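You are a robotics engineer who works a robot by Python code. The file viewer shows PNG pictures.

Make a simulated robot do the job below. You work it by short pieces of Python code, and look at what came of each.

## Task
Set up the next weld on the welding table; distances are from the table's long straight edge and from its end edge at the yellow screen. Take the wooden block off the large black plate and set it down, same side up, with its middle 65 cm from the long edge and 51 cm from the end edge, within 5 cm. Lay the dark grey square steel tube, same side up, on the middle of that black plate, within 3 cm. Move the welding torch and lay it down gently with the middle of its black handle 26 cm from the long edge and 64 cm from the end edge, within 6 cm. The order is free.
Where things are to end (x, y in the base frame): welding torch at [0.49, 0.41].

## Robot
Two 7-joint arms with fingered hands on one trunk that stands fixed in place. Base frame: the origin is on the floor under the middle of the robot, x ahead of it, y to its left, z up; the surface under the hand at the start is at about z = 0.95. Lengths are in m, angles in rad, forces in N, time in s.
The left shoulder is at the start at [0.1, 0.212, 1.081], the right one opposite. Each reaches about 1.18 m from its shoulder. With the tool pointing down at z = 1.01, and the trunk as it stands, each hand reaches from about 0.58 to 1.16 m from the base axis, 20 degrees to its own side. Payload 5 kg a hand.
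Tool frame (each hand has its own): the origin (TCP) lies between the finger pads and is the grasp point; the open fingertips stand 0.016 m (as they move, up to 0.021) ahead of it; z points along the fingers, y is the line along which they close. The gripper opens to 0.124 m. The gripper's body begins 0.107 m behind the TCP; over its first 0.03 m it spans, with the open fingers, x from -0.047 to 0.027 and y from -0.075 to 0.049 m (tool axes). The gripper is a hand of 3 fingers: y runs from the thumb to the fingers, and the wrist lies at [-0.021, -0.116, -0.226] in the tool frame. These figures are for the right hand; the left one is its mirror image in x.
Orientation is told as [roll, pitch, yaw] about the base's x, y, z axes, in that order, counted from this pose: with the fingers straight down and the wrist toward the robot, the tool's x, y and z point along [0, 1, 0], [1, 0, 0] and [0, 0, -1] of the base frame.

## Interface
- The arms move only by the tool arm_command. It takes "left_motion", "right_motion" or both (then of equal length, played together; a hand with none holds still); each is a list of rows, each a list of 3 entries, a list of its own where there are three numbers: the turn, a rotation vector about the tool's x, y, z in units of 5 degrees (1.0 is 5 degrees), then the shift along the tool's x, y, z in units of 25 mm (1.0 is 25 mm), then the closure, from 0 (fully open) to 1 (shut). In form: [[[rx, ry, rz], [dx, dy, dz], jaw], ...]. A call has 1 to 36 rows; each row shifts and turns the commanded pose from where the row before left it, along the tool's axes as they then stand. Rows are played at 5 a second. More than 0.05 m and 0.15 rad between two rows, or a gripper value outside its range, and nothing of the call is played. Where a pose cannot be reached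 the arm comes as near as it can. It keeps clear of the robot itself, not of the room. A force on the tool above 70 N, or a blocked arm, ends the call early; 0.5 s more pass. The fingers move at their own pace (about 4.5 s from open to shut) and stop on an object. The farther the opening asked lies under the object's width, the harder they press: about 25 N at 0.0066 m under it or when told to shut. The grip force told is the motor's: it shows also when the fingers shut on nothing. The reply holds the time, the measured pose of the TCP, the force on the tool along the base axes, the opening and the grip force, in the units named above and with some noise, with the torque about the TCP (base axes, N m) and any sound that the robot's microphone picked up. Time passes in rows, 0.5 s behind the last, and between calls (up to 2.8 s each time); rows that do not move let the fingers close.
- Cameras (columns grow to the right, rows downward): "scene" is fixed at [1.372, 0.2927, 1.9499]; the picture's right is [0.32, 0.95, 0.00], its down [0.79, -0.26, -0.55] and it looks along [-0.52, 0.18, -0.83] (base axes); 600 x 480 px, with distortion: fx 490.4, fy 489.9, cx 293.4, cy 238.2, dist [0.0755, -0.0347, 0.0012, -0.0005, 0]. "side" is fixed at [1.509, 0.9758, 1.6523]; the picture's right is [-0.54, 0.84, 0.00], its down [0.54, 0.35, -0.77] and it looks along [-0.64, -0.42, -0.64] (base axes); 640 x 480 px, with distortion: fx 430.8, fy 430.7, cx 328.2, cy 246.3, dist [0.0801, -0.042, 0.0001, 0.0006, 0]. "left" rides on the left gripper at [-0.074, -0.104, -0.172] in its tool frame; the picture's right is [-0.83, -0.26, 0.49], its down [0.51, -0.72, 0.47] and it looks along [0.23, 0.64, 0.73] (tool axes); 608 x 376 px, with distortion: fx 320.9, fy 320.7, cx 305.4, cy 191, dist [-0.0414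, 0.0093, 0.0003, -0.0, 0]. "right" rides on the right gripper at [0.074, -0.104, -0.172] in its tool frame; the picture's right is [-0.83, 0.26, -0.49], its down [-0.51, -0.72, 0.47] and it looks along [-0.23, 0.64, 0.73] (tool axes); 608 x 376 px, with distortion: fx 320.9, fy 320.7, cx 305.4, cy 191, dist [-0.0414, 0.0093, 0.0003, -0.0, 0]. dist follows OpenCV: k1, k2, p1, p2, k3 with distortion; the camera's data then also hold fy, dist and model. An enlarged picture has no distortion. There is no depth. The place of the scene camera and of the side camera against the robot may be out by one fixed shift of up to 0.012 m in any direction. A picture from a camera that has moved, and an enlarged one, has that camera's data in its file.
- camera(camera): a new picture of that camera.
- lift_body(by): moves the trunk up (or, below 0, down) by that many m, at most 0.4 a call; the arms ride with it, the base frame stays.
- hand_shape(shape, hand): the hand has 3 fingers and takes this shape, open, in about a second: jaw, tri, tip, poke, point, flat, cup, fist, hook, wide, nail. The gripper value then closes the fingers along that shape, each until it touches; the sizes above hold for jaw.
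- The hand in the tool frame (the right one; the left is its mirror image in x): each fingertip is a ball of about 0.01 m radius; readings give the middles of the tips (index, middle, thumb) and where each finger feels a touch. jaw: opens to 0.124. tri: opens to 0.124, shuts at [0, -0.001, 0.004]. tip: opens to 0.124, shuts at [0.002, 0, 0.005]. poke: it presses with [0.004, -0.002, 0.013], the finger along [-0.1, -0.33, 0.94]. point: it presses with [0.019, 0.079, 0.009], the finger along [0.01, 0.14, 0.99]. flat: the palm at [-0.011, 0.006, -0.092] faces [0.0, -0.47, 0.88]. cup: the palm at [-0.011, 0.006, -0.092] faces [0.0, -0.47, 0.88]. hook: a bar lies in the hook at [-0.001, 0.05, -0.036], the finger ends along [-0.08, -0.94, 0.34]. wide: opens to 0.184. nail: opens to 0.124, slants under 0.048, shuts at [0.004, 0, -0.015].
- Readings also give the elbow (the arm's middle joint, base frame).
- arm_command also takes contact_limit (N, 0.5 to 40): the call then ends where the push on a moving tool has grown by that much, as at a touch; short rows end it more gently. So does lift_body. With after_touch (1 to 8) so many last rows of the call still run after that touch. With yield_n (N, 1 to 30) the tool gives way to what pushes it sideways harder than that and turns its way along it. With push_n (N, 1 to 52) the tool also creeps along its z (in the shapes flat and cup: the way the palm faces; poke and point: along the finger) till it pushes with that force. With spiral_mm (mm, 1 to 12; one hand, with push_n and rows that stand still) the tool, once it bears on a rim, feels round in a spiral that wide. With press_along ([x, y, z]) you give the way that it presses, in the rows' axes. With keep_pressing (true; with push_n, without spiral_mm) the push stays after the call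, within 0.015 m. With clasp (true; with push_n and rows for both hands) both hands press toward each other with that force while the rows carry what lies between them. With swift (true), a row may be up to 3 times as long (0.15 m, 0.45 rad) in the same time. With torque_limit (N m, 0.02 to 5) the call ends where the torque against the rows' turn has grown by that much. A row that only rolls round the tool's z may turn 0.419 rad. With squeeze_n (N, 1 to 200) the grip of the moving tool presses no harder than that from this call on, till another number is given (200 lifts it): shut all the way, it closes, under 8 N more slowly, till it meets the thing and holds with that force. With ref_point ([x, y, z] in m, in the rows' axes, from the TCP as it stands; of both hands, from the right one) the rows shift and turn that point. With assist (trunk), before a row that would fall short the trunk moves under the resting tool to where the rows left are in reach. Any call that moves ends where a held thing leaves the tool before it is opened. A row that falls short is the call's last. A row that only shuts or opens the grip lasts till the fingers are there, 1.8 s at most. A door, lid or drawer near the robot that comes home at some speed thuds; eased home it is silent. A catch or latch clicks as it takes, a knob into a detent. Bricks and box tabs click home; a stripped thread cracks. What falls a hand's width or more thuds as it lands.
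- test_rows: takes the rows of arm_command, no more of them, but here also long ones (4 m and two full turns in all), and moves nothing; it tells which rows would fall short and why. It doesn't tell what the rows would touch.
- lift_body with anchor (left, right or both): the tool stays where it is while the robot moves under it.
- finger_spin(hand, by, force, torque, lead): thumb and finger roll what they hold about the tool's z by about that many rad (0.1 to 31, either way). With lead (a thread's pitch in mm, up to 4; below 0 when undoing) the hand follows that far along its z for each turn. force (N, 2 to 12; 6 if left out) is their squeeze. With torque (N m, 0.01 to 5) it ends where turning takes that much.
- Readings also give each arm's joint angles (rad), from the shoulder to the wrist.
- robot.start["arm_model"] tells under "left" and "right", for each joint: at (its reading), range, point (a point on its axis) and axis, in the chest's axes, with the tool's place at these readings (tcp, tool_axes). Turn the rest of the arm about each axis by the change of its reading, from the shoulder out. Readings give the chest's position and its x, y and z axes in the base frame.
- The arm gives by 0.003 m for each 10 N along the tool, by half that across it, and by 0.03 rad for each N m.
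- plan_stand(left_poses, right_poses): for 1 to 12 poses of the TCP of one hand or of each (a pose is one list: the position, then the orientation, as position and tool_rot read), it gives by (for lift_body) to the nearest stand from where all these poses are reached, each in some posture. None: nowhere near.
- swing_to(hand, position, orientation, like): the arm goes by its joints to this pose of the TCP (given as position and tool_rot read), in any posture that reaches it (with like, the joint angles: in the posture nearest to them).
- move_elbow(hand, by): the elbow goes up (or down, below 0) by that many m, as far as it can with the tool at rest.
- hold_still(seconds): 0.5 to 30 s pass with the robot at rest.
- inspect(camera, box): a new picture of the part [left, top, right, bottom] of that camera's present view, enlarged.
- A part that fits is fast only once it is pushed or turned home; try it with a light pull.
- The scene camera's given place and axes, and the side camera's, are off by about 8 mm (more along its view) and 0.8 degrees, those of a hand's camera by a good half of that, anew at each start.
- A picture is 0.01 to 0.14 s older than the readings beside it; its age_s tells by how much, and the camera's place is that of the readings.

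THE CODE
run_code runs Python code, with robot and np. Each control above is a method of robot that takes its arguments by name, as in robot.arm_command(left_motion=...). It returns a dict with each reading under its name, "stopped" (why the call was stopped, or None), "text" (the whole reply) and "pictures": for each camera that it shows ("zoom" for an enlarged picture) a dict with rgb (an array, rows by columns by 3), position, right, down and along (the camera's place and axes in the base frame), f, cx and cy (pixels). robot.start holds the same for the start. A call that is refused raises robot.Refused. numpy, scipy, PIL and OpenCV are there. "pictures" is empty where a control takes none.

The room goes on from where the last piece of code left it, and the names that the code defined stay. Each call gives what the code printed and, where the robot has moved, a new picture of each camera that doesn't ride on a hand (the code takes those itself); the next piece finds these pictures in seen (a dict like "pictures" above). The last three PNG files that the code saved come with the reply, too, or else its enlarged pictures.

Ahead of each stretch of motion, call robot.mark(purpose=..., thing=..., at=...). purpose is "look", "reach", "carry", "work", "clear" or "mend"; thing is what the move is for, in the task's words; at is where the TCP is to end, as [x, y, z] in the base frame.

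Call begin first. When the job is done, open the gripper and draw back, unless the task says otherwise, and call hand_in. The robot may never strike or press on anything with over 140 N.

Request:
begin()

```text
The code runs in /workdir/runs/start0.
time: 0.0
left_position: [0.5645, 0.6023, 1.1557]
left_tool_rot: [-0.001, -0.001, 0.002]
left_contact_force: [-0.3, 0.3, 0.5]
left_torque: [-0.01, 0.02, 0.03]
left_opening: 0.1238
left_gripper_force: 0.0
left_shape: jaw
left_fingertips: [[-0.0091, 0.0703, 0.004], [0.0158, 0.0718, 0.0054], [-0.0003, -0.0717, 0.0015]]
left_joint angles: [0.747, 1.522, 0.634, 1.833, 1.555, -1.677, 0.234]
left_elbow: [0.1326, 0.6911, 1.0819]
right_position: [0.691, 0.0568, 1.2854]
right_tool_rot: [0.0, 0.003, 0.002]
right_contact_force: [0.1, -0.4, -0.8]
right_torque: [-0.02, 0.0, 0.0]
right_opening: 0.1236
right_gripper_force: 0.0
right_shape: jaw
right_fingertips: [[0.0093, 0.0705, 0.0039], [-0.0159, 0.0714, 0.0037], [0.0005, -0.0726, 0.0026]]
right_joint angles: [2.656, 0.351, -1.185, 1.62, -1.749, 1.892, -1.937]
right_elbow: [0.5087, -0.3462, 1.2935]
trunk travel left (down, up): [-0.27, 0.294]
chest position: [0.0841, -0.0011, 1.0922]
chest axes: [[0.8047, 0.0003, -0.5936], [-0.0004, 1.0, 0.0], [0.5936, 0.0002, 0.8047]]
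at 0 s; pictures: scene, side
```

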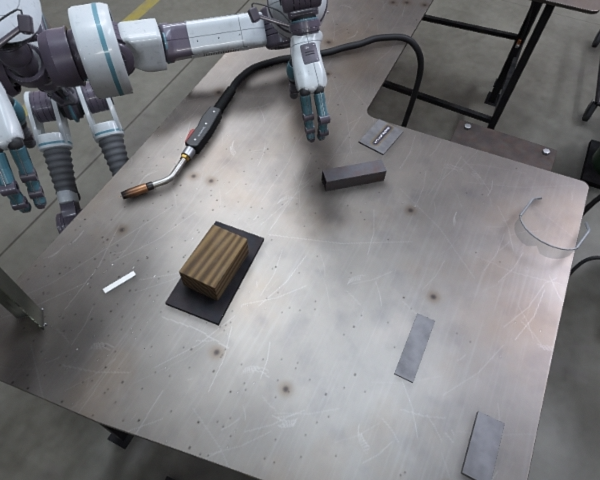

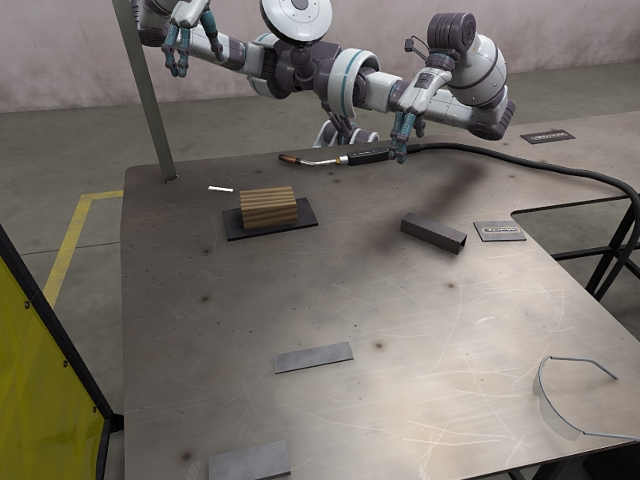

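```python
import cv2, json
from PIL import Image
print(robot.start.keys())
for k,p in robot.start['pictures'].items():
    print(k, {a:(b if a!='rgb' else b.shape) for a,b in p.items()})
print(robot.start['arm_model'])
P={}
for c in ['scene','side','left','right']:
    r=robot.camera(camera=c); P[c]=r['pictures'][c]
    print(c,{a:(b if a!='rgb' else b.shape) for a,b in P[c].items()})
def up(img,s): return cv2.resize(np.array(img),None,fx=s,fy=s,interpolation=cv2.INTER_CUBIC)
Image.fromarray(up(P['scene']['rgb'],2)).save('a.png')
Image.fromarray(up(P['side']['rgb'],2)).save('b.png')
Image.fromarray(np.vstack([up(P['left']['rgb'],1.5),up(P['right']['rgb'],1.5)])).save('c.png')
```

```text
dict_keys(['stopped', 'text', 'time', 'left_position', 'left_tool_rot', 'left_contact_force', 'left_torque', 'left_opening', 'left_gripper_force', 'left_shape', 'left_fingertips', 'left_joint angles', 'left_elbow', 'right_position', 'right_tool_rot', 'right_contact_force', 'right_torque', 'right_opening', 'right_gripper_force', 'right_shape', 'right_fingertips', 'right_joint angles', 'right_elbow', 'trunk travel left (down, up)', 'chest position', 'chest axes', 'pictures', 'arm_model'])
scene {'position': array([1.372 , 0.2927, 1.9499]), 'right': array([0.3176, 0.9482, 0.    ]), 'down': array([ 0.7897, -0.2646, -0.5535]), 'along': array([-0.5248,  0.1758, -0.8329]), 'f': 490.4, 'cx': 293.4, 'cy': 238.2, 'fy': 489.9, 'dist': array([ 0.0755, -0.0347,  0.0012, -0.0005,  0.    ]), 'model': 'radial', 'age_s': 0.041, 'rgb': (480, 600, 3)}
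right {'position': array([0.5877, 0.1291, 1.4568]), 'right': array([ 0.2615, -0.83  ,  0.4925]), 'down': array([-0.7204, -0.5075, -0.4727]), 'along': array([ 0.6423, -0.2312, -0.7308]), 'f': 320.9, 'cx': 305.4, 'cy': 191.0, 'fy': 320.7, 'dist': array([-0.0414,  0.0093,  0.0003, -0.    ,  0.    ]), 'model': 'radial', 'age_s': 0.033, 'rgb': (376, 608, 3)}
left {'position': array([0.46  , 0.5289, 1.327 ]), 'right': array([-0.2615, -0.8302, -0.4922]), 'down': array([-0.7209,  0.5072, -0.4724]), 'along': array([ 0.6419,  0.2313, -0.7311]), 'f': 320.9, 'cx': 305.4, 'cy': 191.0, 'fy': 320.7, 'dist': array([-0.0414,  0.0093,  0.0003, -0.    ,  0.    ]), 'model': 'radial', 'age_s': 0.051, 'rgb': (376, 608, 3)}
side {'position': array([1.509 , 0.9758, 1.6523]), 'right': array([-0.5431,  0.8396,  0.    ]), 'down': array([ 0.5402,  0.3494, -0.7656]), 'along': array([-0.6428, -0.4158, -0.6434]), 'f': 430.8, 'cx': 328.2, 'cy': 246.3, 'fy': 430.7, 'dist': array([ 0.0801, -0.042 ,  0.0001,  0.0006,  0.    ]), 'model': 'radial', 'age_s': 0.084, 'rgb': (480, 640, 3)}
{'left': {'at': [0.74718, 1.52105, 0.63303, 1.83294, 1.55456, -1.67691, 0.2344], 'range': [[-1.15192, 2.96706], [-0.40143, 2.56563], [-2.56563, 2.56563], [0.03491, 2.51327], [-2.86234, 2.86234], [-2.00713, 2.00713], [-3.00197, 3.00197]], 'point': [[0.02, 0.1279, 0.0], [0.02, 0.2117, 0.0], [0.0248, 0.3551, -0.0052], [0.043, 0.6906, 0.0178], [0.0706, 0.6929, 0.1609], [0.1231, 0.6237, 0.4484], [0.1758, 0.6238, 0.4327]], 'axis': [[0.0, -1.0, 0.0], [0.7336, 0.0, 0.6795], [-0.0337, -0.9988, 0.0364], [0.9812, -0.04, -0.1887], [-0.1747, 0.2304, -0.9573], [-0.0659, -0.9728, -0.2221], [-0.9584, -0.0002, 0.2855]], 'slides': [False, False, False, False, False, False, False], 'tcp': [0.3501, 0.6024, 0.3357], 'tool_axes': [[-0.0004, 1.0, -0.0004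], [0.8048, 0.0005, 0.5936], [0.5936, -0.0001, -0.8048]]}, 'right': {'at': [2.65587, 0.35151, -1.18455, 1.62036, -1.7483, 1.89229, -1.93766], 'range': [[-1.15192, 2.96706], [-0.40143, 2.56563], [-2.56563, 2.56563], [0.03491, 2.51327], [-2.86234, 2.86234], [-2.00713, 2.00713], [-3.00197, 3.00197]], 'point': [[0.02, -0.128, 0.0], [0.02, -0.2117, 0.0], [0.0829, -0.2611, 0.1192], [0.2231, -0.3452, 0.4136], [0.2094, -0.2308, 0.503], [0.1476, 0.0351, 0.628], [0.2003, 0.0351, 0.6123]], 'axis': [[0.0, -1.0, 0.0], [0.8843, 0.0, -0.4669], [0.4383, -0.3442, 0.8303], [-0.8797, -0.3537, 0.3178], [-0.2058, 0.8857, 0.4162], [-0.2666, 0.3584, -0.8947], [0.9584, 0.0002, -0.2855]], 'slides': [False, False, False, False, False, False, False], 'tcp': [0.3746, 0.0565, 0.5153], 'tool_axes': [[-0.0003, 1.0, -0.0002], [0.8048, 0.0004, 0.5936], [0.5936, 0.0, -0.8048]]}}
scene {'position': array([1.372 , 0.2927, 1.9499]), 'right': array([0.3176, 0.9482, 0.    ]), 'down': array([ 0.7897, -0.2646, -0.5535]), 'along': array([-0.5248,  0.1758, -0.8329]), 'f': 490.4, 'cx': 293.4, 'cy': 238.2, 'fy': 489.9, 'dist': array([ 0.0755, -0.0347,  0.0012, -0.0005,  0.    ]), 'model': 'radial', 'age_s': 0.041, 'rgb': (480, 600, 3)}
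side {'position': array([1.509 , 0.9758, 1.6523]), 'right': array([-0.5431,  0.8396,  0.    ]), 'down': array([ 0.5402,  0.3494, -0.7656]), 'along': array([-0.6428, -0.4158, -0.6434]), 'f': 430.8, 'cx': 328.2, 'cy': 246.3, 'fy': 430.7, 'dist': array([ 0.0801, -0.042 ,  0.0001,  0.0006,  0.    ]), 'model': 'radial', 'age_s': 0.084, 'rgb': (480, 640, 3)}
left {'position': array([0.46  , 0.5289, 1.327 ]), 'right': array([-0.2615, -0.8302, -0.4922]), 'down': array([-0.7209,  0.5072, -0.4724]), 'along': array([ 0.6419,  0.2313, -0.7311]), 'f': 320.9, 'cx': 305.4, 'cy': 191.0, 'fy': 320.7, 'dist': array([-0.0414,  0.0093,  0.0003, -0.    ,  0.    ]), 'model': 'radial', 'age_s': 0.051, 'rgb': (376, 608, 3)}
right {'position': array([0.5877, 0.1291, 1.4568]), 'right': array([ 0.2615, -0.83  ,  0.4925]), 'down': array([-0.7204, -0.5075, -0.4727]), 'along': array([ 0.6423, -0.2312, -0.7308]), 'f': 320.9, 'cx': 305.4, 'cy': 191.0, 'fy': 320.7, 'dist': array([-0.0414,  0.0093,  0.0003, -0.    ,  0.    ]), 'model': 'radial', 'age_s': 0.033, 'rgb': (376, 608, 3)}
at 0 s; pictures: a.png, b.png, c.png
```

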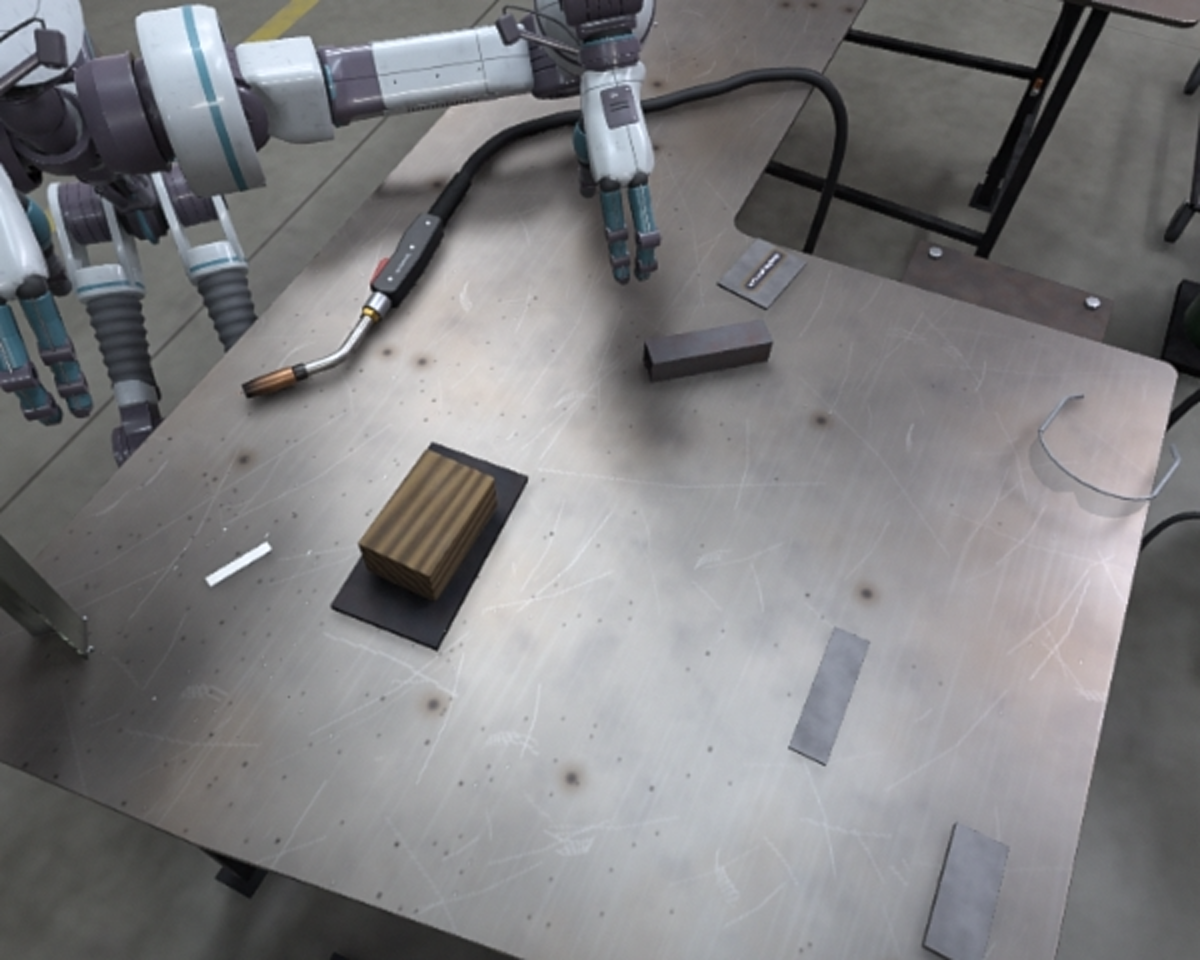

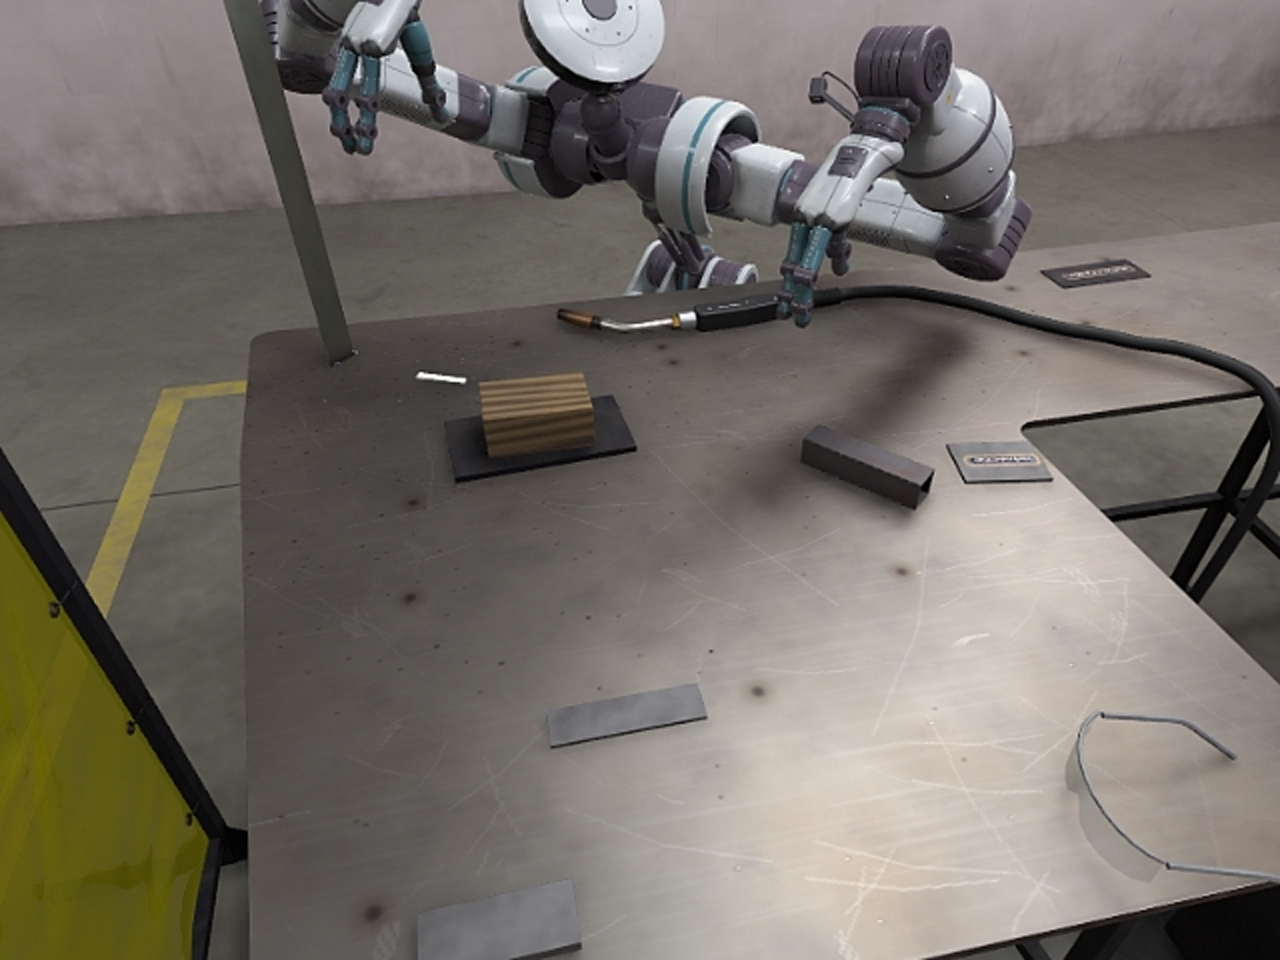

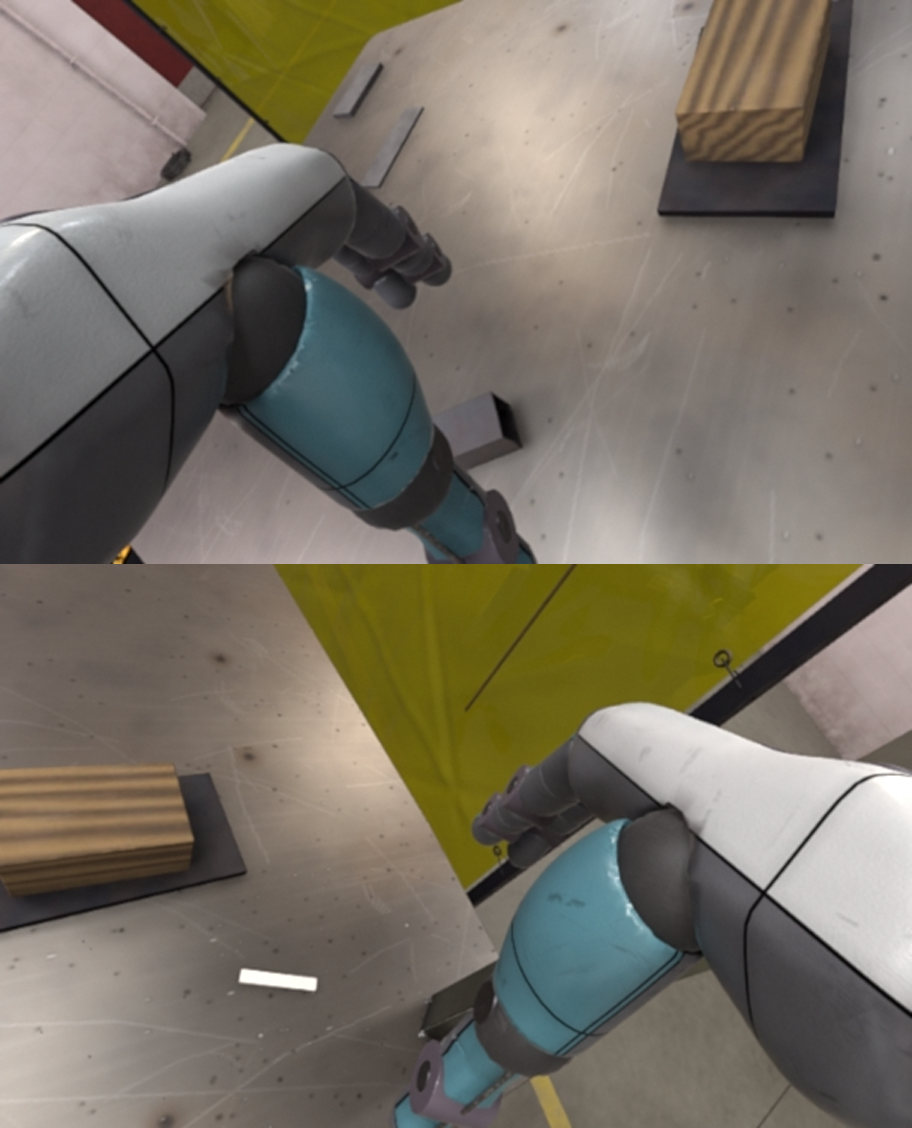

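```python
def ray(p,u,v):
    K=np.array([[p['f'],0,p['cx']],[0,p.get('fy',p['f']),p['cy']],[0,0,1]])
    d=p.get('dist',None)
    d=np.zeros(5) if d is None else np.array(d,float)
    x,y=cv2.undistortPoints(np.array([[[u,v]]],float),K,d)[0,0]
    r=x*np.array(p['right'])+y*np.array(p['down'])+np.array(p['along'])
    return np.array(p['position']),r/np.linalg.norm(r)
def onz(p,u,v,z):
    o,r=ray(p,u,v); return o+r*(z-o[2])/r[2]
def proj(p,X):
    X=np.array(X,float)-np.array(p['position'])
    x=X@np.array(p['right']);y=X@np.array(p['down']);z=X@np.array(p['along'])
    x=x/z;y=y/z
    d=p.get('dist',None)
    if d is not None:
        k1,k2,p1,p2,k3=d; r2=x*x+y*y; s=1+k1*r2+k2*r2*r2+k3*r2**3
        x,y=x*s+2*p1*x*y+p2*(r2+2*x*x), y*s+p1*(r2+2*y*y)+2*p2*x*y
    return np.stack([p['f']*x+p['cx'],p.get('fy',p['f'])*y+p['cy']],-1)
def tri(obs):
    A=np.zeros((3,3));b=np.zeros(3);rs=[]
    for p,u,v in obs:
        o,r=ray(p,u,v);M=np.eye(3)-np.outer(r,r);A+=M;b+=M@o;rs.append((o,M))
    X=np.linalg.solve(A,b)
    return X,[round(float(np.linalg.norm(M@(X-o))),4) for o,M in rs]
Z={}
def zoom(name,cam,box):
    r=robot.inspect(camera=cam,box=box); z=r['pictures']['zoom']; Z[name]=z
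    print(name,z['rgb'].shape,{a:b for a,b in z.items() if a!='rgb'})
    return z
zoom('b_sc','scene',[150,205,280,335]);zoom('b_si','side',[210,165,330,255]);zoom('b_l','left',[410,0,600,160])
```

```text
b_sc (479, 600, 3) {'position': array([1.372 , 0.2927, 1.9499]), 'right': array([0.3176, 0.9482, 0.    ]), 'down': array([ 0.7897, -0.2646, -0.5535]), 'along': array([-0.5248,  0.1758, -0.8329]), 'f': 1809.2, 'cx': 587.3, 'cy': 122.5, 'age_s': 0.041}
b_si (480, 640, 3) {'position': array([1.509 , 0.9758, 1.6523]), 'right': array([-0.5431,  0.8396,  0.    ]), 'down': array([ 0.5402,  0.3494, -0.7656]), 'along': array([-0.6428, -0.4158, -0.6434]), 'f': 2302.3, 'cx': 629.3, 'cy': 433.2, 'age_s': 0.084}
b_l (378, 608, 3) {'position': array([0.46  , 0.5289, 1.327 ]), 'right': array([-0.2615, -0.8302, -0.4922]), 'down': array([-0.7209,  0.5072, -0.4724]), 'along': array([ 0.6419,  0.2313, -0.7311]), 'f': 722.8, 'cx': -120.1, 'cy': 447.8, 'age_s': 0.051}
at 0 s; pictures: 006_zoom.png, 007_zoom.png, 008_zoom.png
```

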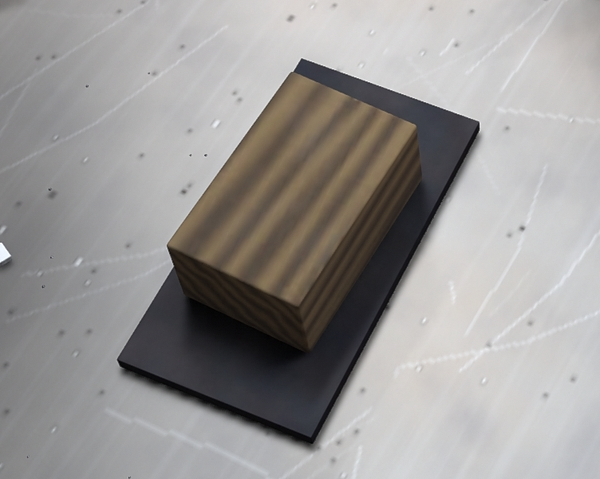

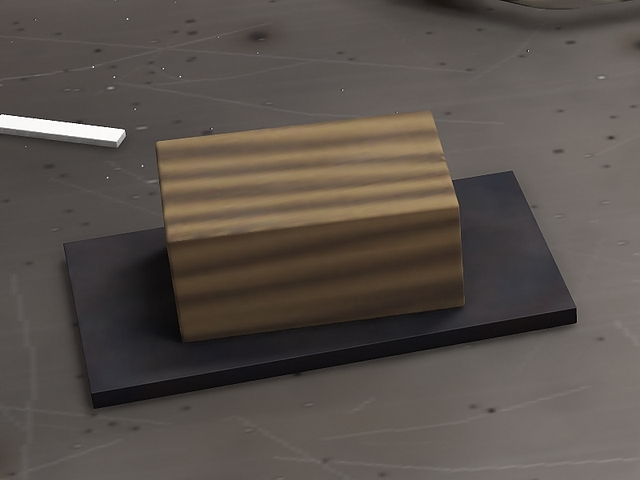

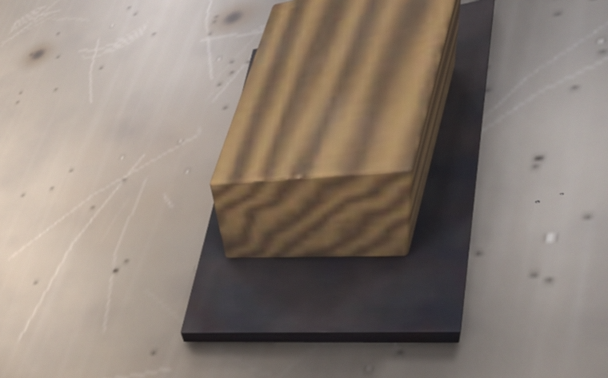

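```python
zoom('b_r','right',[0,110,230,300]);zoom('t_sc','scene',[305,115,410,205]);zoom('t_si','side',[390,190,540,280])
```

```text
b_r (378, 608, 3) {'position': array([0.5877, 0.1291, 1.4568]), 'right': array([ 0.2615, -0.83  ,  0.4925]), 'down': array([-0.7204, -0.5075, -0.4727]), 'along': array([ 0.6423, -0.2312, -0.7308]), 'f': 615.9, 'cx': 620.2, 'cy': 161.0, 'age_s': 0.033}
t_sc (479, 600, 3) {'position': array([1.372 , 0.2927, 1.9499]), 'right': array([0.3176, 0.9482, 0.    ]), 'down': array([ 0.7897, -0.2646, -0.5535]), 'along': array([-0.5248,  0.1758, -0.8329]), 'f': 2616.3, 'cx': -40.7, 'cy': 655.5, 'age_s': 0.041}
t_si (480, 640, 3) {'position': array([1.509 , 0.9758, 1.6523]), 'right': array([-0.5431,  0.8396,  0.    ]), 'down': array([ 0.5402,  0.3494, -0.7656]), 'along': array([-0.6428, -0.4158, -0.6434]), 'f': 1880.5, 'cx': -268.9, 'cy': 289.0, 'age_s': 0.084}
at 0 s; pictures: 009_zoom.png, 010_zoom.png, 011_zoom.png
```

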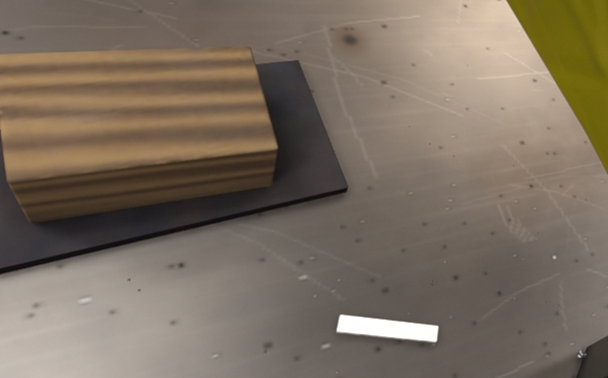

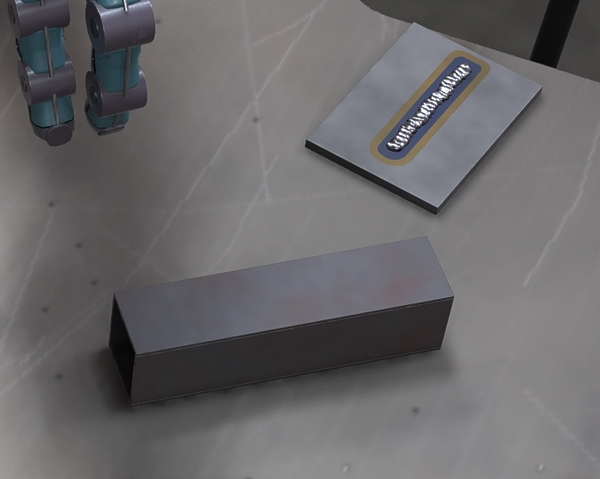

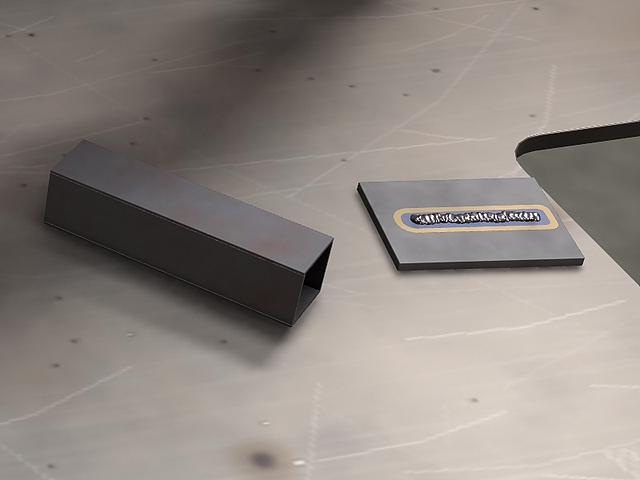

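```python
zoom('w_sc','scene',[110,60,280,210]);zoom('w_si','side',[270,110,440,200]);zoom('t_l','left',[270,240,390,330])
```

```text
w_sc (479, 600, 3) {'position': array([1.372 , 0.2927, 1.9499]), 'right': array([0.3176, 0.9482, 0.    ]), 'down': array([ 0.7897, -0.2646, -0.5535]), 'along': array([-0.5248,  0.1758, -0.8329]), 'f': 1576.2, 'cx': 613.0, 'cy': 568.8, 'age_s': 0.041}
w_si (480, 640, 3) {'position': array([1.509 , 0.9758, 1.6523]), 'right': array([-0.5431,  0.8396,  0.    ]), 'down': array([ 0.5402,  0.3494, -0.7656]), 'along': array([-0.6428, -0.4158, -0.6434]), 'f': 1629.6, 'cx': 219.7, 'cy': 582.9, 'age_s': 0.084}
t_l (378, 608, 3) {'position': array([0.46  , 0.5289, 1.327 ]), 'right': array([-0.2615, -0.8302, -0.4922]), 'down': array([-0.7209,  0.5072, -0.4724]), 'along': array([ 0.6419,  0.2313, -0.7311]), 'f': 1326.4, 'cx': 200.9, 'cy': -203.0, 'age_s': 0.051}
at 0 s; pictures: 012_zoom.png, 013_zoom.png, 014_zoom.png
```

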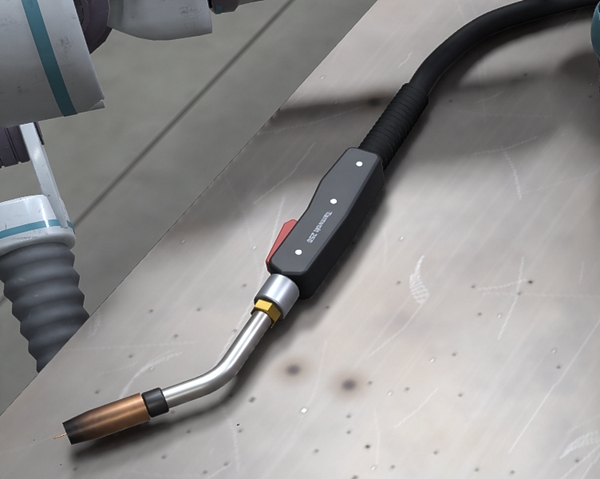

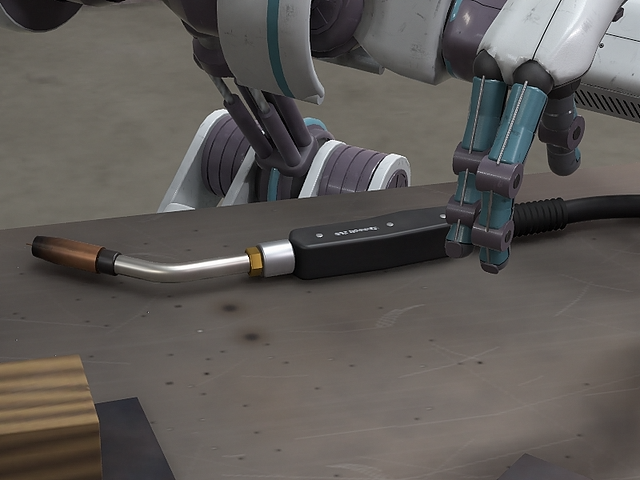

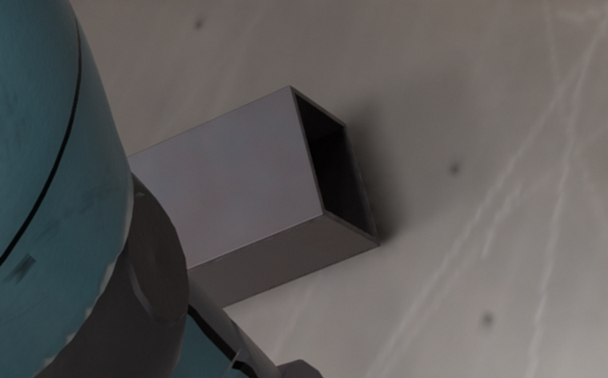

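```python
from scipy.optimize import least_squares
from scipy.spatial.transform import Rotation as Rot
np.set_printoptions(precision=4,suppress=True,linewidth=160)
camof={'sc':'scene','si':'side','l':'left','r':'right'}
OBS={
'bA':[('b_sc',292,72),('b_si',431,111),('b_l',412,172),('b_r',8,181)],
'bB':[('b_sc',416,125),('b_si',458,206),('b_l',211,184)],
'bC':[('b_sc',299,306),('b_si',168,241),('b_l',274,4),('b_r',251,47)],
'bD':[('b_sc',167,245),('b_si',156,142),('b_r',277,149)],
'bA_':[('b_l',409,255),('b_r',29,222)],
'bB_':[('b_sc',422,178),('b_si',464,305),('b_l',225,257)],
'bC_':[('b_sc',307,352),('b_si',182,342)],
'bD_':[('b_sc',186,297),('b_r',272,185)],
'pA':[('b_sc',301,59),('b_si',513,171),('b_l',460,332)],
'pB':[('b_sc',479,122),('b_si',577,308),('b_l',182,333)],
'pC':[('b_sc',313,438),('b_si',92,394),('b_l',253,49),('b_r',298,60)],
'pD':[('b_sc',118,360),('b_si',64,243),('b_r',347,187)],
'pB_':[('b_si',577,322),('b_l',183,342)],
'tP':[('t_sc',114,294),('t_si',84,139),('t_l',325,213)],
'tQ':[('t_sc',135,355),('t_si',51,172),('t_l',291,86)],
'tR':[('t_sc',454,296),('t_si',304,274)],
'tS':[('t_sc',427,237),('t_si',334,238)],
'tQ_':[('t_sc',132,404),('t_si',44,223),('t_l',345,124)],
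'tR_':[('t_sc',441,348),('t_si',292,326)],
'tP_':[('t_sc',110,345),('t_l',380,243)],
's1':[('t_sc',306,140),('t_si',358,182)],
's2':[('t_sc',437,208),('t_si',400,263)],
's3':[('t_sc',542,86),('t_si',584,258)],
's4':[('t_sc',414,23),('t_si',533,177)],
'w1':[('w_sc',298,252),('w_si',319,236)],
'w2':[('w_sc',333,201),('w_si',388,224)],
'w3':[('w_sc',359,163),('w_si',443,216)],
'wt':[('w_sc',54,438),('w_si',25,245)],
'spot1':[('w_sc',293,370),('w_si',230,308)],
'spot2':[('w_sc',348,384),('w_si',252,337)],
'spot3':[('scene',433,296.5),('side',378.5,345.5)],
'spot4':[('scene',286,389),('side',205,299),('right',219/1.5,(658-564)/1.5),('left',561/1.5,28/1.5)],
'spot5':[('scene',216.5,352.5),('side',206.5,251.5),('b_r',349,39),('b_l',37,54)],
}
for c in P: Z[c]=P[c]
def cam_name(n): return n if n in P else camof[n.split('_')[1]]
cams=['scene','side','left','right']
def corr(p,d):
    q=dict(p);R=Rot.from_rotvec(d[3:]).as_matrix()
    q['position']=np.array(p['position'])+d[:3]
    for k in['right','down','along']: q[k]=R@np.array(p[k])
    return q
names=list(OBS)
X0=np.array([tri([(Z[n],u,v) for n,u,v in OBS[k]])[0] for k in names])
def res(x):
    D={c:x[6*i:6*i+6] for i,c in enumerate(cams)};X=x[24:].reshape(-1,3);r=[]
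    C={n:corr(Z[n],D[cam_name(n)]) for n in set(n for k in names for n,_,_ in OBS[k])}
    for k,Xk in zip(names,X):
        for n,u,v in OBS[k]:
            r+=list((proj(C[n],Xk)-[u,v])/(1.5 if n not in P else 1.0))
    for c in cams:
        s=1 if c in('scene','side') else .55
        r+=list(D[c][:3]/(0.006*s))+list(D[c][3:]/(0.009*s))
    # level constraints
    g=dict(zip(names,X))
    for grp in (['bA','bB','bC','bD'],['pA','pB','pC','pD','bA_','bB_','bC_','bD_'],['tP','tQ','tR','tS'],['pB_','tQ_','tR_','tP_','spot1','spot2','spot3','spot4','spot5']):
        zz=np.array([g[k][2] for k in grp]); r+=list((zz-zz.mean())/0.001)
    return np.array(r)
s=least_squares(res,np.r_[np.zeros(24),X0.ravel()])
D={c:s.x[6*i:6*i+6] for i,c in enumerate(cams)};G=dict(zip(names,s.x[24:].reshape(-1,3)))
print(s.cost,np.abs(s.fun).max());print(D)
for k,x0 in zip(names,X0): print(k,G[k],x0)
```

```text
3007.6584501206517 45.7831837490823
{'scene': array([ 0.0003,  0.0098,  0.0071,  0.0071, -0.0156,  0.0119]), 'side': array([-0.0126, -0.0055, -0.0175, -0.0061,  0.0126,  0.0087]), 'left': array([ 0.0173,  0.0127, -0.0009, -0.0198,  0.0202, -0.0443]), 'right': array([-0.0135, -0.014 ,  0.004 ,  0.0074, -0.0266,  0.0482])}
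bA [0.7059 0.3325 1.0198] [0.7059 0.3318 1.0201]
bB [0.7689 0.3945 1.0205] [0.7638 0.3941 1.0175]
bC [0.8669 0.2971 1.0212] [0.8672 0.2959 1.0211]
bD [0.8083 0.2363 1.0219] [0.8039 0.2321 1.0222]
bA_ [0.7044 0.3313 0.9614] [0.7117 0.3331 0.9562]
bB_ [0.769  0.394  0.9608] [0.7646 0.3941 0.9573]
bC_ [0.8691 0.2981 0.9611] [0.8493 0.285  0.9385]
bD_ [0.8111 0.2365 0.9613] [0.804  0.2286 0.981 ]
pA [0.6544 0.3439 0.9593] [0.6483 0.3423 0.955 ]
pB [0.7389 0.4413 0.9602] [0.7331 0.4413 0.955 ]
pC [0.9201 0.2854 0.9598] [0.9204 0.2842 0.9589]
pD [0.8405 0.1904 0.9619] [0.835  0.1854 0.9605]
pB_ [0.7385 0.4413 0.9534] [0.7411 0.4459 0.9432]
tP [0.6117 0.6382 0.998 ] [0.5982 0.6408 0.9866]
tQ [0.6493 0.6345 0.9966] [0.6374 0.6376 0.9857]
tR [0.6604 0.7931 0.9969] [0.6282 0.8006 0.9643]
tS [0.6214 0.7958 0.997 ] [0.588 0.804 0.965]
tQ_ [0.6492 0.6346 0.958 ] [0.6375 0.638  0.9473]
tR_ [0.6591 0.7936 0.9572] [0.6271 0.801  0.9237]
tP_ [0.6121 0.6379 0.9589] [0.5983 0.6346 0.9621]
s1 [0.5144 0.7798 0.9637] [0.4759 0.7888 0.9301]
s2 [0.5778 0.8262 0.9632] [0.5412 0.8368 0.9283]
s3 [0.5155 0.9134 0.964 ] [0.4754 0.9295 0.9277]
s4 [0.4525 0.8671 0.9647] [0.4105 0.8814 0.9299]
w1 [0.3994 0.3497 0.9882] [0.3596 0.3435 0.9621]
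w2 [0.3522 0.3902 0.9909] [0.3102 0.3859 0.9643]
w3 [0.3122 0.422  0.9902] [0.2681 0.4193 0.963 ]
wt [0.5209 0.1276 0.969 ] [0.4863 0.1131 0.9447]
spot1 [0.4956 0.3213 0.956 ] [0.4573 0.3122 0.9267]
spot2 [0.5239 0.3611 0.9558] [0.4863 0.3529 0.9258]
spot3 [1.0025 0.7629 0.9565] [0.9841 0.7636 0.9201]
spot4 [1.0935 0.385  0.9562] [1.0956 0.3806 0.9495]
spot5 [1.0244 0.3275 0.9556] [0.9995 0.307  0.975 ]
at 0 s; pictures: none, as the robot has not moved
```

```python
s=least_squares(res,np.r_[np.zeros(24),X0.ravel()],loss='soft_l1')
s=least_squares(res,s.x,loss='cauchy',max_nfev=100)
D={c:s.x[6*i:6*i+6] for i,c in enumerate(cams)};G=dict(zip(names,s.x[24:].reshape(-1,3)))
print(D)
for k in names:
    print(k,G[k],[(n,np.round(proj(corr(Z[n],D[cam_name(n)]),G[k])-[u,v],1)) for n,u,v in OBS[k]])
```

```text
{'scene': array([ 0.0019, -0.0025,  0.0016,  0.0129, -0.0125, -0.0027]), 'side': array([-0.    , -0.0015, -0.0091, -0.0077,  0.005 , -0.0049]), 'left': array([ 0.0007,  0.0001, -0.0001,  0.0034,  0.0031,  0.0037]), 'right': array([-0.0081,  0.0011,  0.0006, -0.0011,  0.0012,  0.0034])}
bA [0.7062 0.3363 1.016 ] [('b_sc', array([ 0. , -0.1])), ('b_si', array([-0.1,  0.2])), ('b_l', array([-0. , -0.8])), ('b_r', array([-0.5,  0.1]))]
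bB [0.7694 0.3994 1.0164] [('b_sc', array([0.4, 0.8])), ('b_si', array([ 0.2, -0.6])), ('b_l', array([0.2, 0.1]))]
bC [0.8684 0.3008 1.0169] [('b_sc', array([-1.1,  0.4])), ('b_si', array([-0.3,  0. ])), ('b_l', array([0.2, 1. ])), ('b_r', array([-1.6, -0.7]))]
bD [0.8047 0.2371 1.0166] [('b_sc', array([-0.3,  0.1])), ('b_si', array([0.6, 0.1])), ('b_r', array([ 0.3, -0.2]))]
bA_ [0.7059 0.3357 0.9562] [('b_l', array([-0.5,  0.5])), ('b_r', array([0.6, 1.1]))]
bB_ [0.7699 0.3995 0.9559] [('b_sc', array([ 0.6, -0.4])), ('b_si', array([-0.2,  1.3])), ('b_l', array([1.5, 0. ]))]
bC_ [0.8675 0.299  0.9553] [('b_sc', array([-0.3,  0.9])), ('b_si', array([ 0.6, -0.1]))]
bD_ [0.8068 0.2374 0.9549] [('b_sc', array([-0.4, -0.2])), ('b_r', array([-0.1, -0.6]))]
pA [0.6536 0.3484 0.9547] [('b_sc', array([ 1.1, -0.8])), ('b_si', array([-0.2,  0.1])), ('b_l', array([ 0.3, -0.5]))]
pB [0.7388 0.4468 0.9543] [('b_sc', array([ 0.2, -0.6])), ('b_si', array([-0.4, -0.3])), ('b_l', array([-0.3, -0.1]))]
pC [0.9219 0.289  0.9549] [('b_sc', array([-0.7, -0.4])), ('b_si', array([-0.6, -0.1])), ('b_l', array([-0.6,  0.3])), ('b_r', array([-0.5, -0.2]))]
pD [0.836  0.1901 0.9552] [('b_sc', array([-0.1, -0.8])), ('b_si', array([0. , 0.5])), ('b_r', array([ 0.6, -0.2]))]
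pB_ [0.7391 0.4473 0.9456] [('b_si', array([0.4, 0.3])), ('b_l', array([ 0.3, -0.5]))]
tP [0.604  0.6464 0.9842] [('t_sc', array([ 0.1, -0.7])), ('t_si', array([-0.6,  0.9])), ('t_l', array([0., 0.]))]
tQ [0.6436 0.6435 0.9839] [('t_sc', array([2.4, 0.1])), ('t_si', array([-0.1, -0.8])), ('t_l', array([ 0.3, -0. ]))]
tR [0.6567 0.8036 0.984 ] [('t_sc', array([-0.1,  0.5])), ('t_si', array([ 0.4, -0.5]))]
tS [0.6172 0.8069 0.9842] [('t_sc', array([-0.1, -0.1])), ('t_si', array([-0. ,  0.2]))]
tQ_ [0.6434 0.6436 0.9455] [('t_sc', array([-0.4,  1.1])), ('t_si', array([ 0.7, -0.7])), ('t_l', array([-0.2,  0. ]))]
tR_ [0.6568 0.8038 0.9455] [('t_sc', array([ 0. , -0.4])), ('t_si', array([-0.2,  0.4]))]
tP_ [0.6043 0.6464 0.9454] [('t_sc', array([-0.8,  0.2])), ('t_l', array([-0.4,  0.1]))]
s1 [0.5089 0.7922 0.9506] [('t_sc', array([ 0. , -0.2])), ('t_si', array([-0.1,  0.1]))]
s2 [0.5734 0.8387 0.9498] [('t_sc', array([ 0.1, -0.4])), ('t_si', array([-0.3,  0.3]))]
s3 [0.5105 0.9287 0.95  ] [('t_sc', array([-0. ,  0.1])), ('t_si', array([ 0.1, -0.1]))]
s4 [0.4464 0.8823 0.951 ] [('t_sc', array([ 0.1, -0.2])), ('t_si', array([-0.2,  0.2]))]
w1 [0.3914 0.3578 0.9788] [('w_sc', array([-0. ,  0.2])), ('w_si', array([ 0.2, -0.2]))]
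w2 [0.3434 0.3994 0.9808] [('w_sc', array([-0.1,  0.4])), ('w_si', array([ 0.3, -0.3]))]
w3 [0.3027 0.4322 0.9796] [('w_sc', array([-0. ,  0.2])), ('w_si', array([ 0.1, -0.1]))]
wt [0.5151 0.1332 0.9627] [('w_sc', array([-0.1,  1.2])), ('w_si', array([ 0.7, -0.7]))]
spot1 [0.4876 0.3275 0.9454] [('w_sc', array([ 0.1, -0.3])), ('w_si', array([-0.3,  0.1]))]
spot2 [0.5164 0.3673 0.9453] [('w_sc', array([0.4, 0. ])), ('w_si', array([-0.2, -0.6]))]
spot3 [1.005  0.767  0.9454] [('scene', array([0.1, 0.2])), ('side', array([ 0.1, -0.2]))]
spot4 [1.0982 0.3859 0.9456] [('scene', array([ 0.5, -0. ])), ('side', array([ 0.1, -0. ])), ('right', array([0.2, 0.7])), ('left', array([-0.,  0.]))]
spot5 [0.9792 0.2712 0.9455] [('scene', array([ 0.7, -0.1])), ('side', array([-0.1,  0.1])), ('b_r', array([0.2, 0.4])), ('b_l', array([194.7, -36.8]))]
at 0 s; pictures: none, as the robot has not moved
```

```python
OBS['spot5'].pop(); OBS['spot4'].append(('b_l',37,54))
s=least_squares(res,s.x)
D={c:s.x[6*i:6*i+6] for i,c in enumerate(cams)};G=dict(zip(names,s.x[24:].reshape(-1,3)))
print(s.cost,D)
for k in names: print(k,G[k])
def topdown(p,z,xr=(0.0,1.6),yr=(-0.3,1.4),ppm=600,grid=0.1):
    xs=np.arange(xr[1],xr[0],-1/ppm);ys=np.arange(yr[1],yr[0],-1/ppm)
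    XX,YY=np.meshgrid(xs,ys,indexing='ij')
    uv=proj(p,np.stack([XX,YY,np.full_like(XX,z)],-1)).astype(np.float32)
    im=cv2.remap(np.array(p['rgb']),uv[...,0],uv[...,1],cv2.INTER_CUBIC)
    for x in np.arange(np.ceil(xr[0]/grid)*grid,xr[1],grid):
        r=int((xr[1]-x)*ppm);cv2.putText(im,'%.2f'%x,(0,r),0,.4,(0,255,255))
        for y in np.arange(np.ceil(yr[0]/grid)*grid,yr[1],grid):
            c=int((yr[1]-y)*ppm);cv2.drawMarker(im,(c,r),(0,255,255),0,6)
            cv2.putText(im,'%.2f'%y,(c-12,12),0,.4,(0,255,255))
    return im
Image.fromarray(topdown(corr(P['scene'],D['scene']),0.946)).save('a.png')
Image.fromarray(topdown(corr(P['side'],D['side']),0.946,xr=(-0.3,1.6),yr=(-0.3,1.6),ppm=520)).save('b.png')
```

```text
17.69633299067497 {'scene': array([ 0.0039, -0.0023,  0.0017,  0.013 , -0.0123, -0.0022]), 'side': array([ 0.0012, -0.0024, -0.0074, -0.007 ,  0.0043, -0.0048]), 'left': array([ 0.0028, -0.0001,  0.0005,  0.0027,  0.0022,  0.0043]), 'right': array([-0.0044,  0.0015,  0.0012, -0.0015,  0.0028,  0.0042])}
bA [0.7087 0.3363 1.0173]
bB [0.7717 0.3994 1.0177]
bC [0.8708 0.3007 1.0182]
bD [0.8072 0.2373 1.0179]
bA_ [0.7085 0.3357 0.9573]
bB_ [0.7723 0.3995 0.9574]
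bC_ [0.8698 0.2991 0.9568]
bD_ [0.8092 0.2376 0.9563]
pA [0.656  0.3483 0.956 ]
pB [0.7411 0.4467 0.9558]
pC [0.9242 0.289  0.9563]
pD [0.8384 0.1903 0.9565]
pB_ [0.7414 0.4472 0.9468]
tP [0.6062 0.646  0.9854]
tQ [0.6457 0.6429 0.9851]
tR [0.6588 0.8031 0.9853]
tS [0.6194 0.8065 0.9854]
tQ_ [0.6456 0.6432 0.9467]
tR_ [0.659  0.8033 0.9468]
tP_ [0.6065 0.646  0.9466]
s1 [0.5111 0.7918 0.9518]
s2 [0.5756 0.8382 0.9511]
s3 [0.5126 0.9282 0.9512]
s4 [0.4485 0.8818 0.9522]
w1 [0.3937 0.3577 0.9797]
w2 [0.3457 0.3992 0.9817]
w3 [0.305  0.4319 0.9805]
wt [0.5173 0.1332 0.9637]
spot1 [0.4901 0.3274 0.9467]
spot2 [0.519  0.3672 0.9465]
spot3 [1.0068 0.7666 0.9467]
spot4 [1.1001 0.3858 0.947 ]
spot5 [0.9811 0.2712 0.9468]
at 0 s; pictures: a.png, b.png
```

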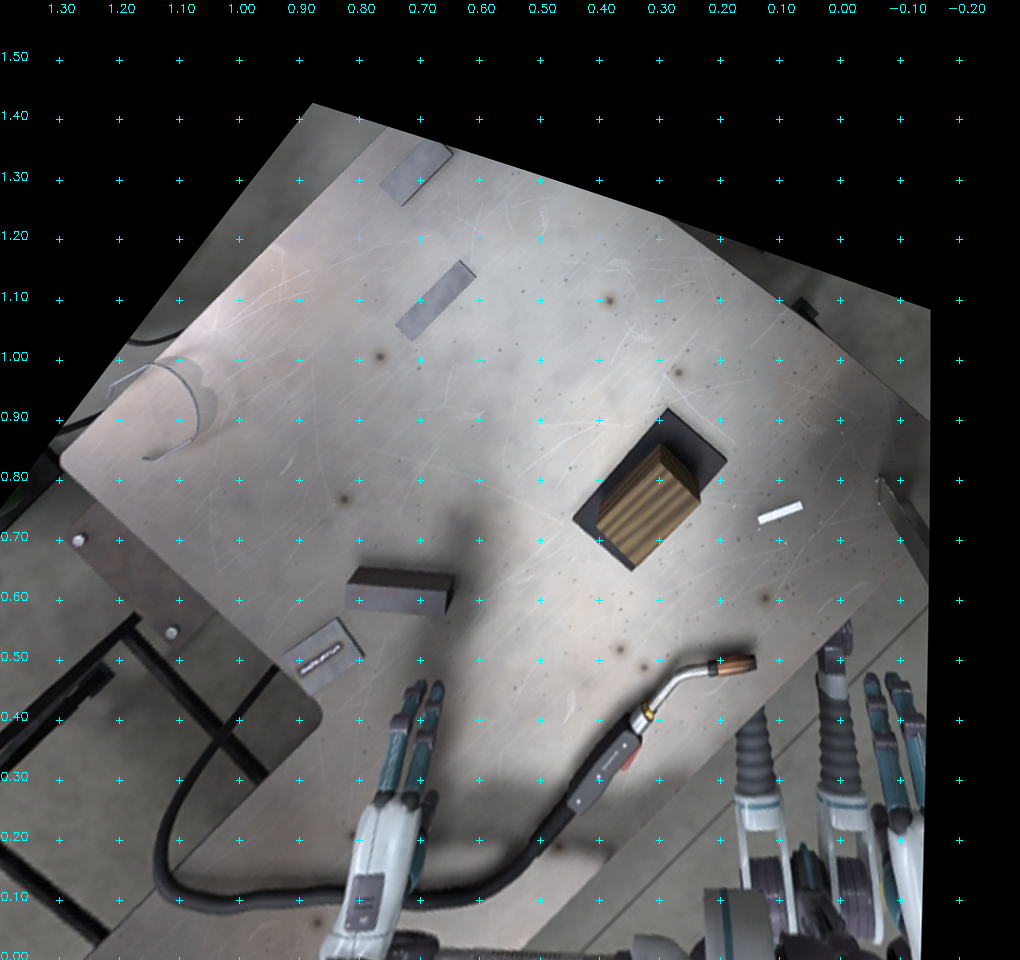

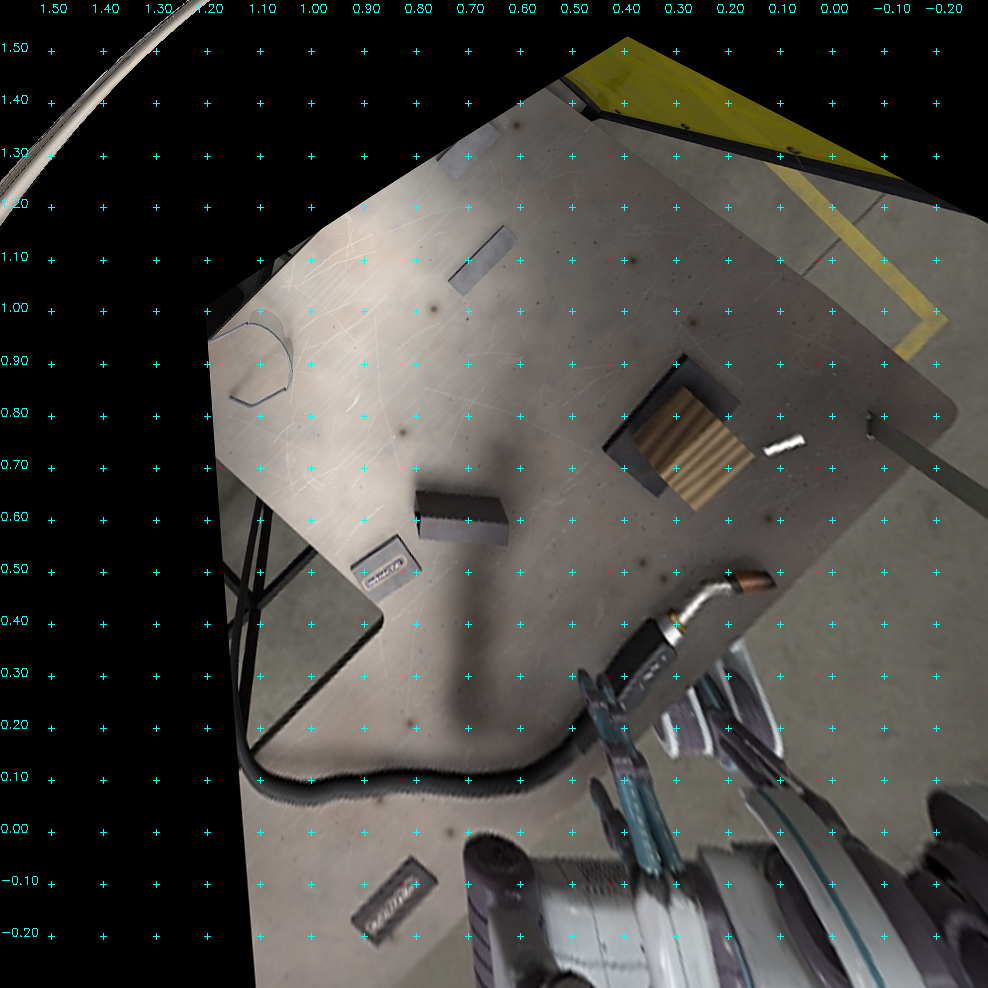

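```python
zoom('e1_si','side',[90,120,330,300]);zoom('e2_si','side',[40,260,300,480]);zoom('e3_sc','scene',[0,160,260,480])
```

```text
e1_si (480, 640, 3) {'position': array([1.509 , 0.9758, 1.6523]), 'right': array([-0.5431,  0.8396,  0.    ]), 'down': array([ 0.5402,  0.3494, -0.7656]), 'along': array([-0.6428, -0.4158, -0.6434]), 'f': 1154.2, 'cx': 630.5, 'cy': 336.1, 'age_s': 0.084}
e2_si (480, 640, 3) {'position': array([1.509 , 0.9758, 1.6523]), 'right': array([-0.5431,  0.8396,  0.    ]), 'down': array([ 0.5402,  0.3494, -0.7656]), 'along': array([-0.6428, -0.4158, -0.6434]), 'f': 957.8, 'cx': 663.3, 'cy': -29.8, 'age_s': 0.084}
e3_sc (479, 600, 3) {'position': array([1.372 , 0.2927, 1.9499]), 'right': array([0.3176, 0.9482, 0.    ]), 'down': array([ 0.7897, -0.2646, -0.5535]), 'along': array([-0.5248,  0.1758, -0.8329]), 'f': 743.1, 'cx': 455.2, 'cy': 118.3, 'age_s': 0.041}
at 0 s; pictures: 015_zoom.png, 016_zoom.png, 017_zoom.png
```

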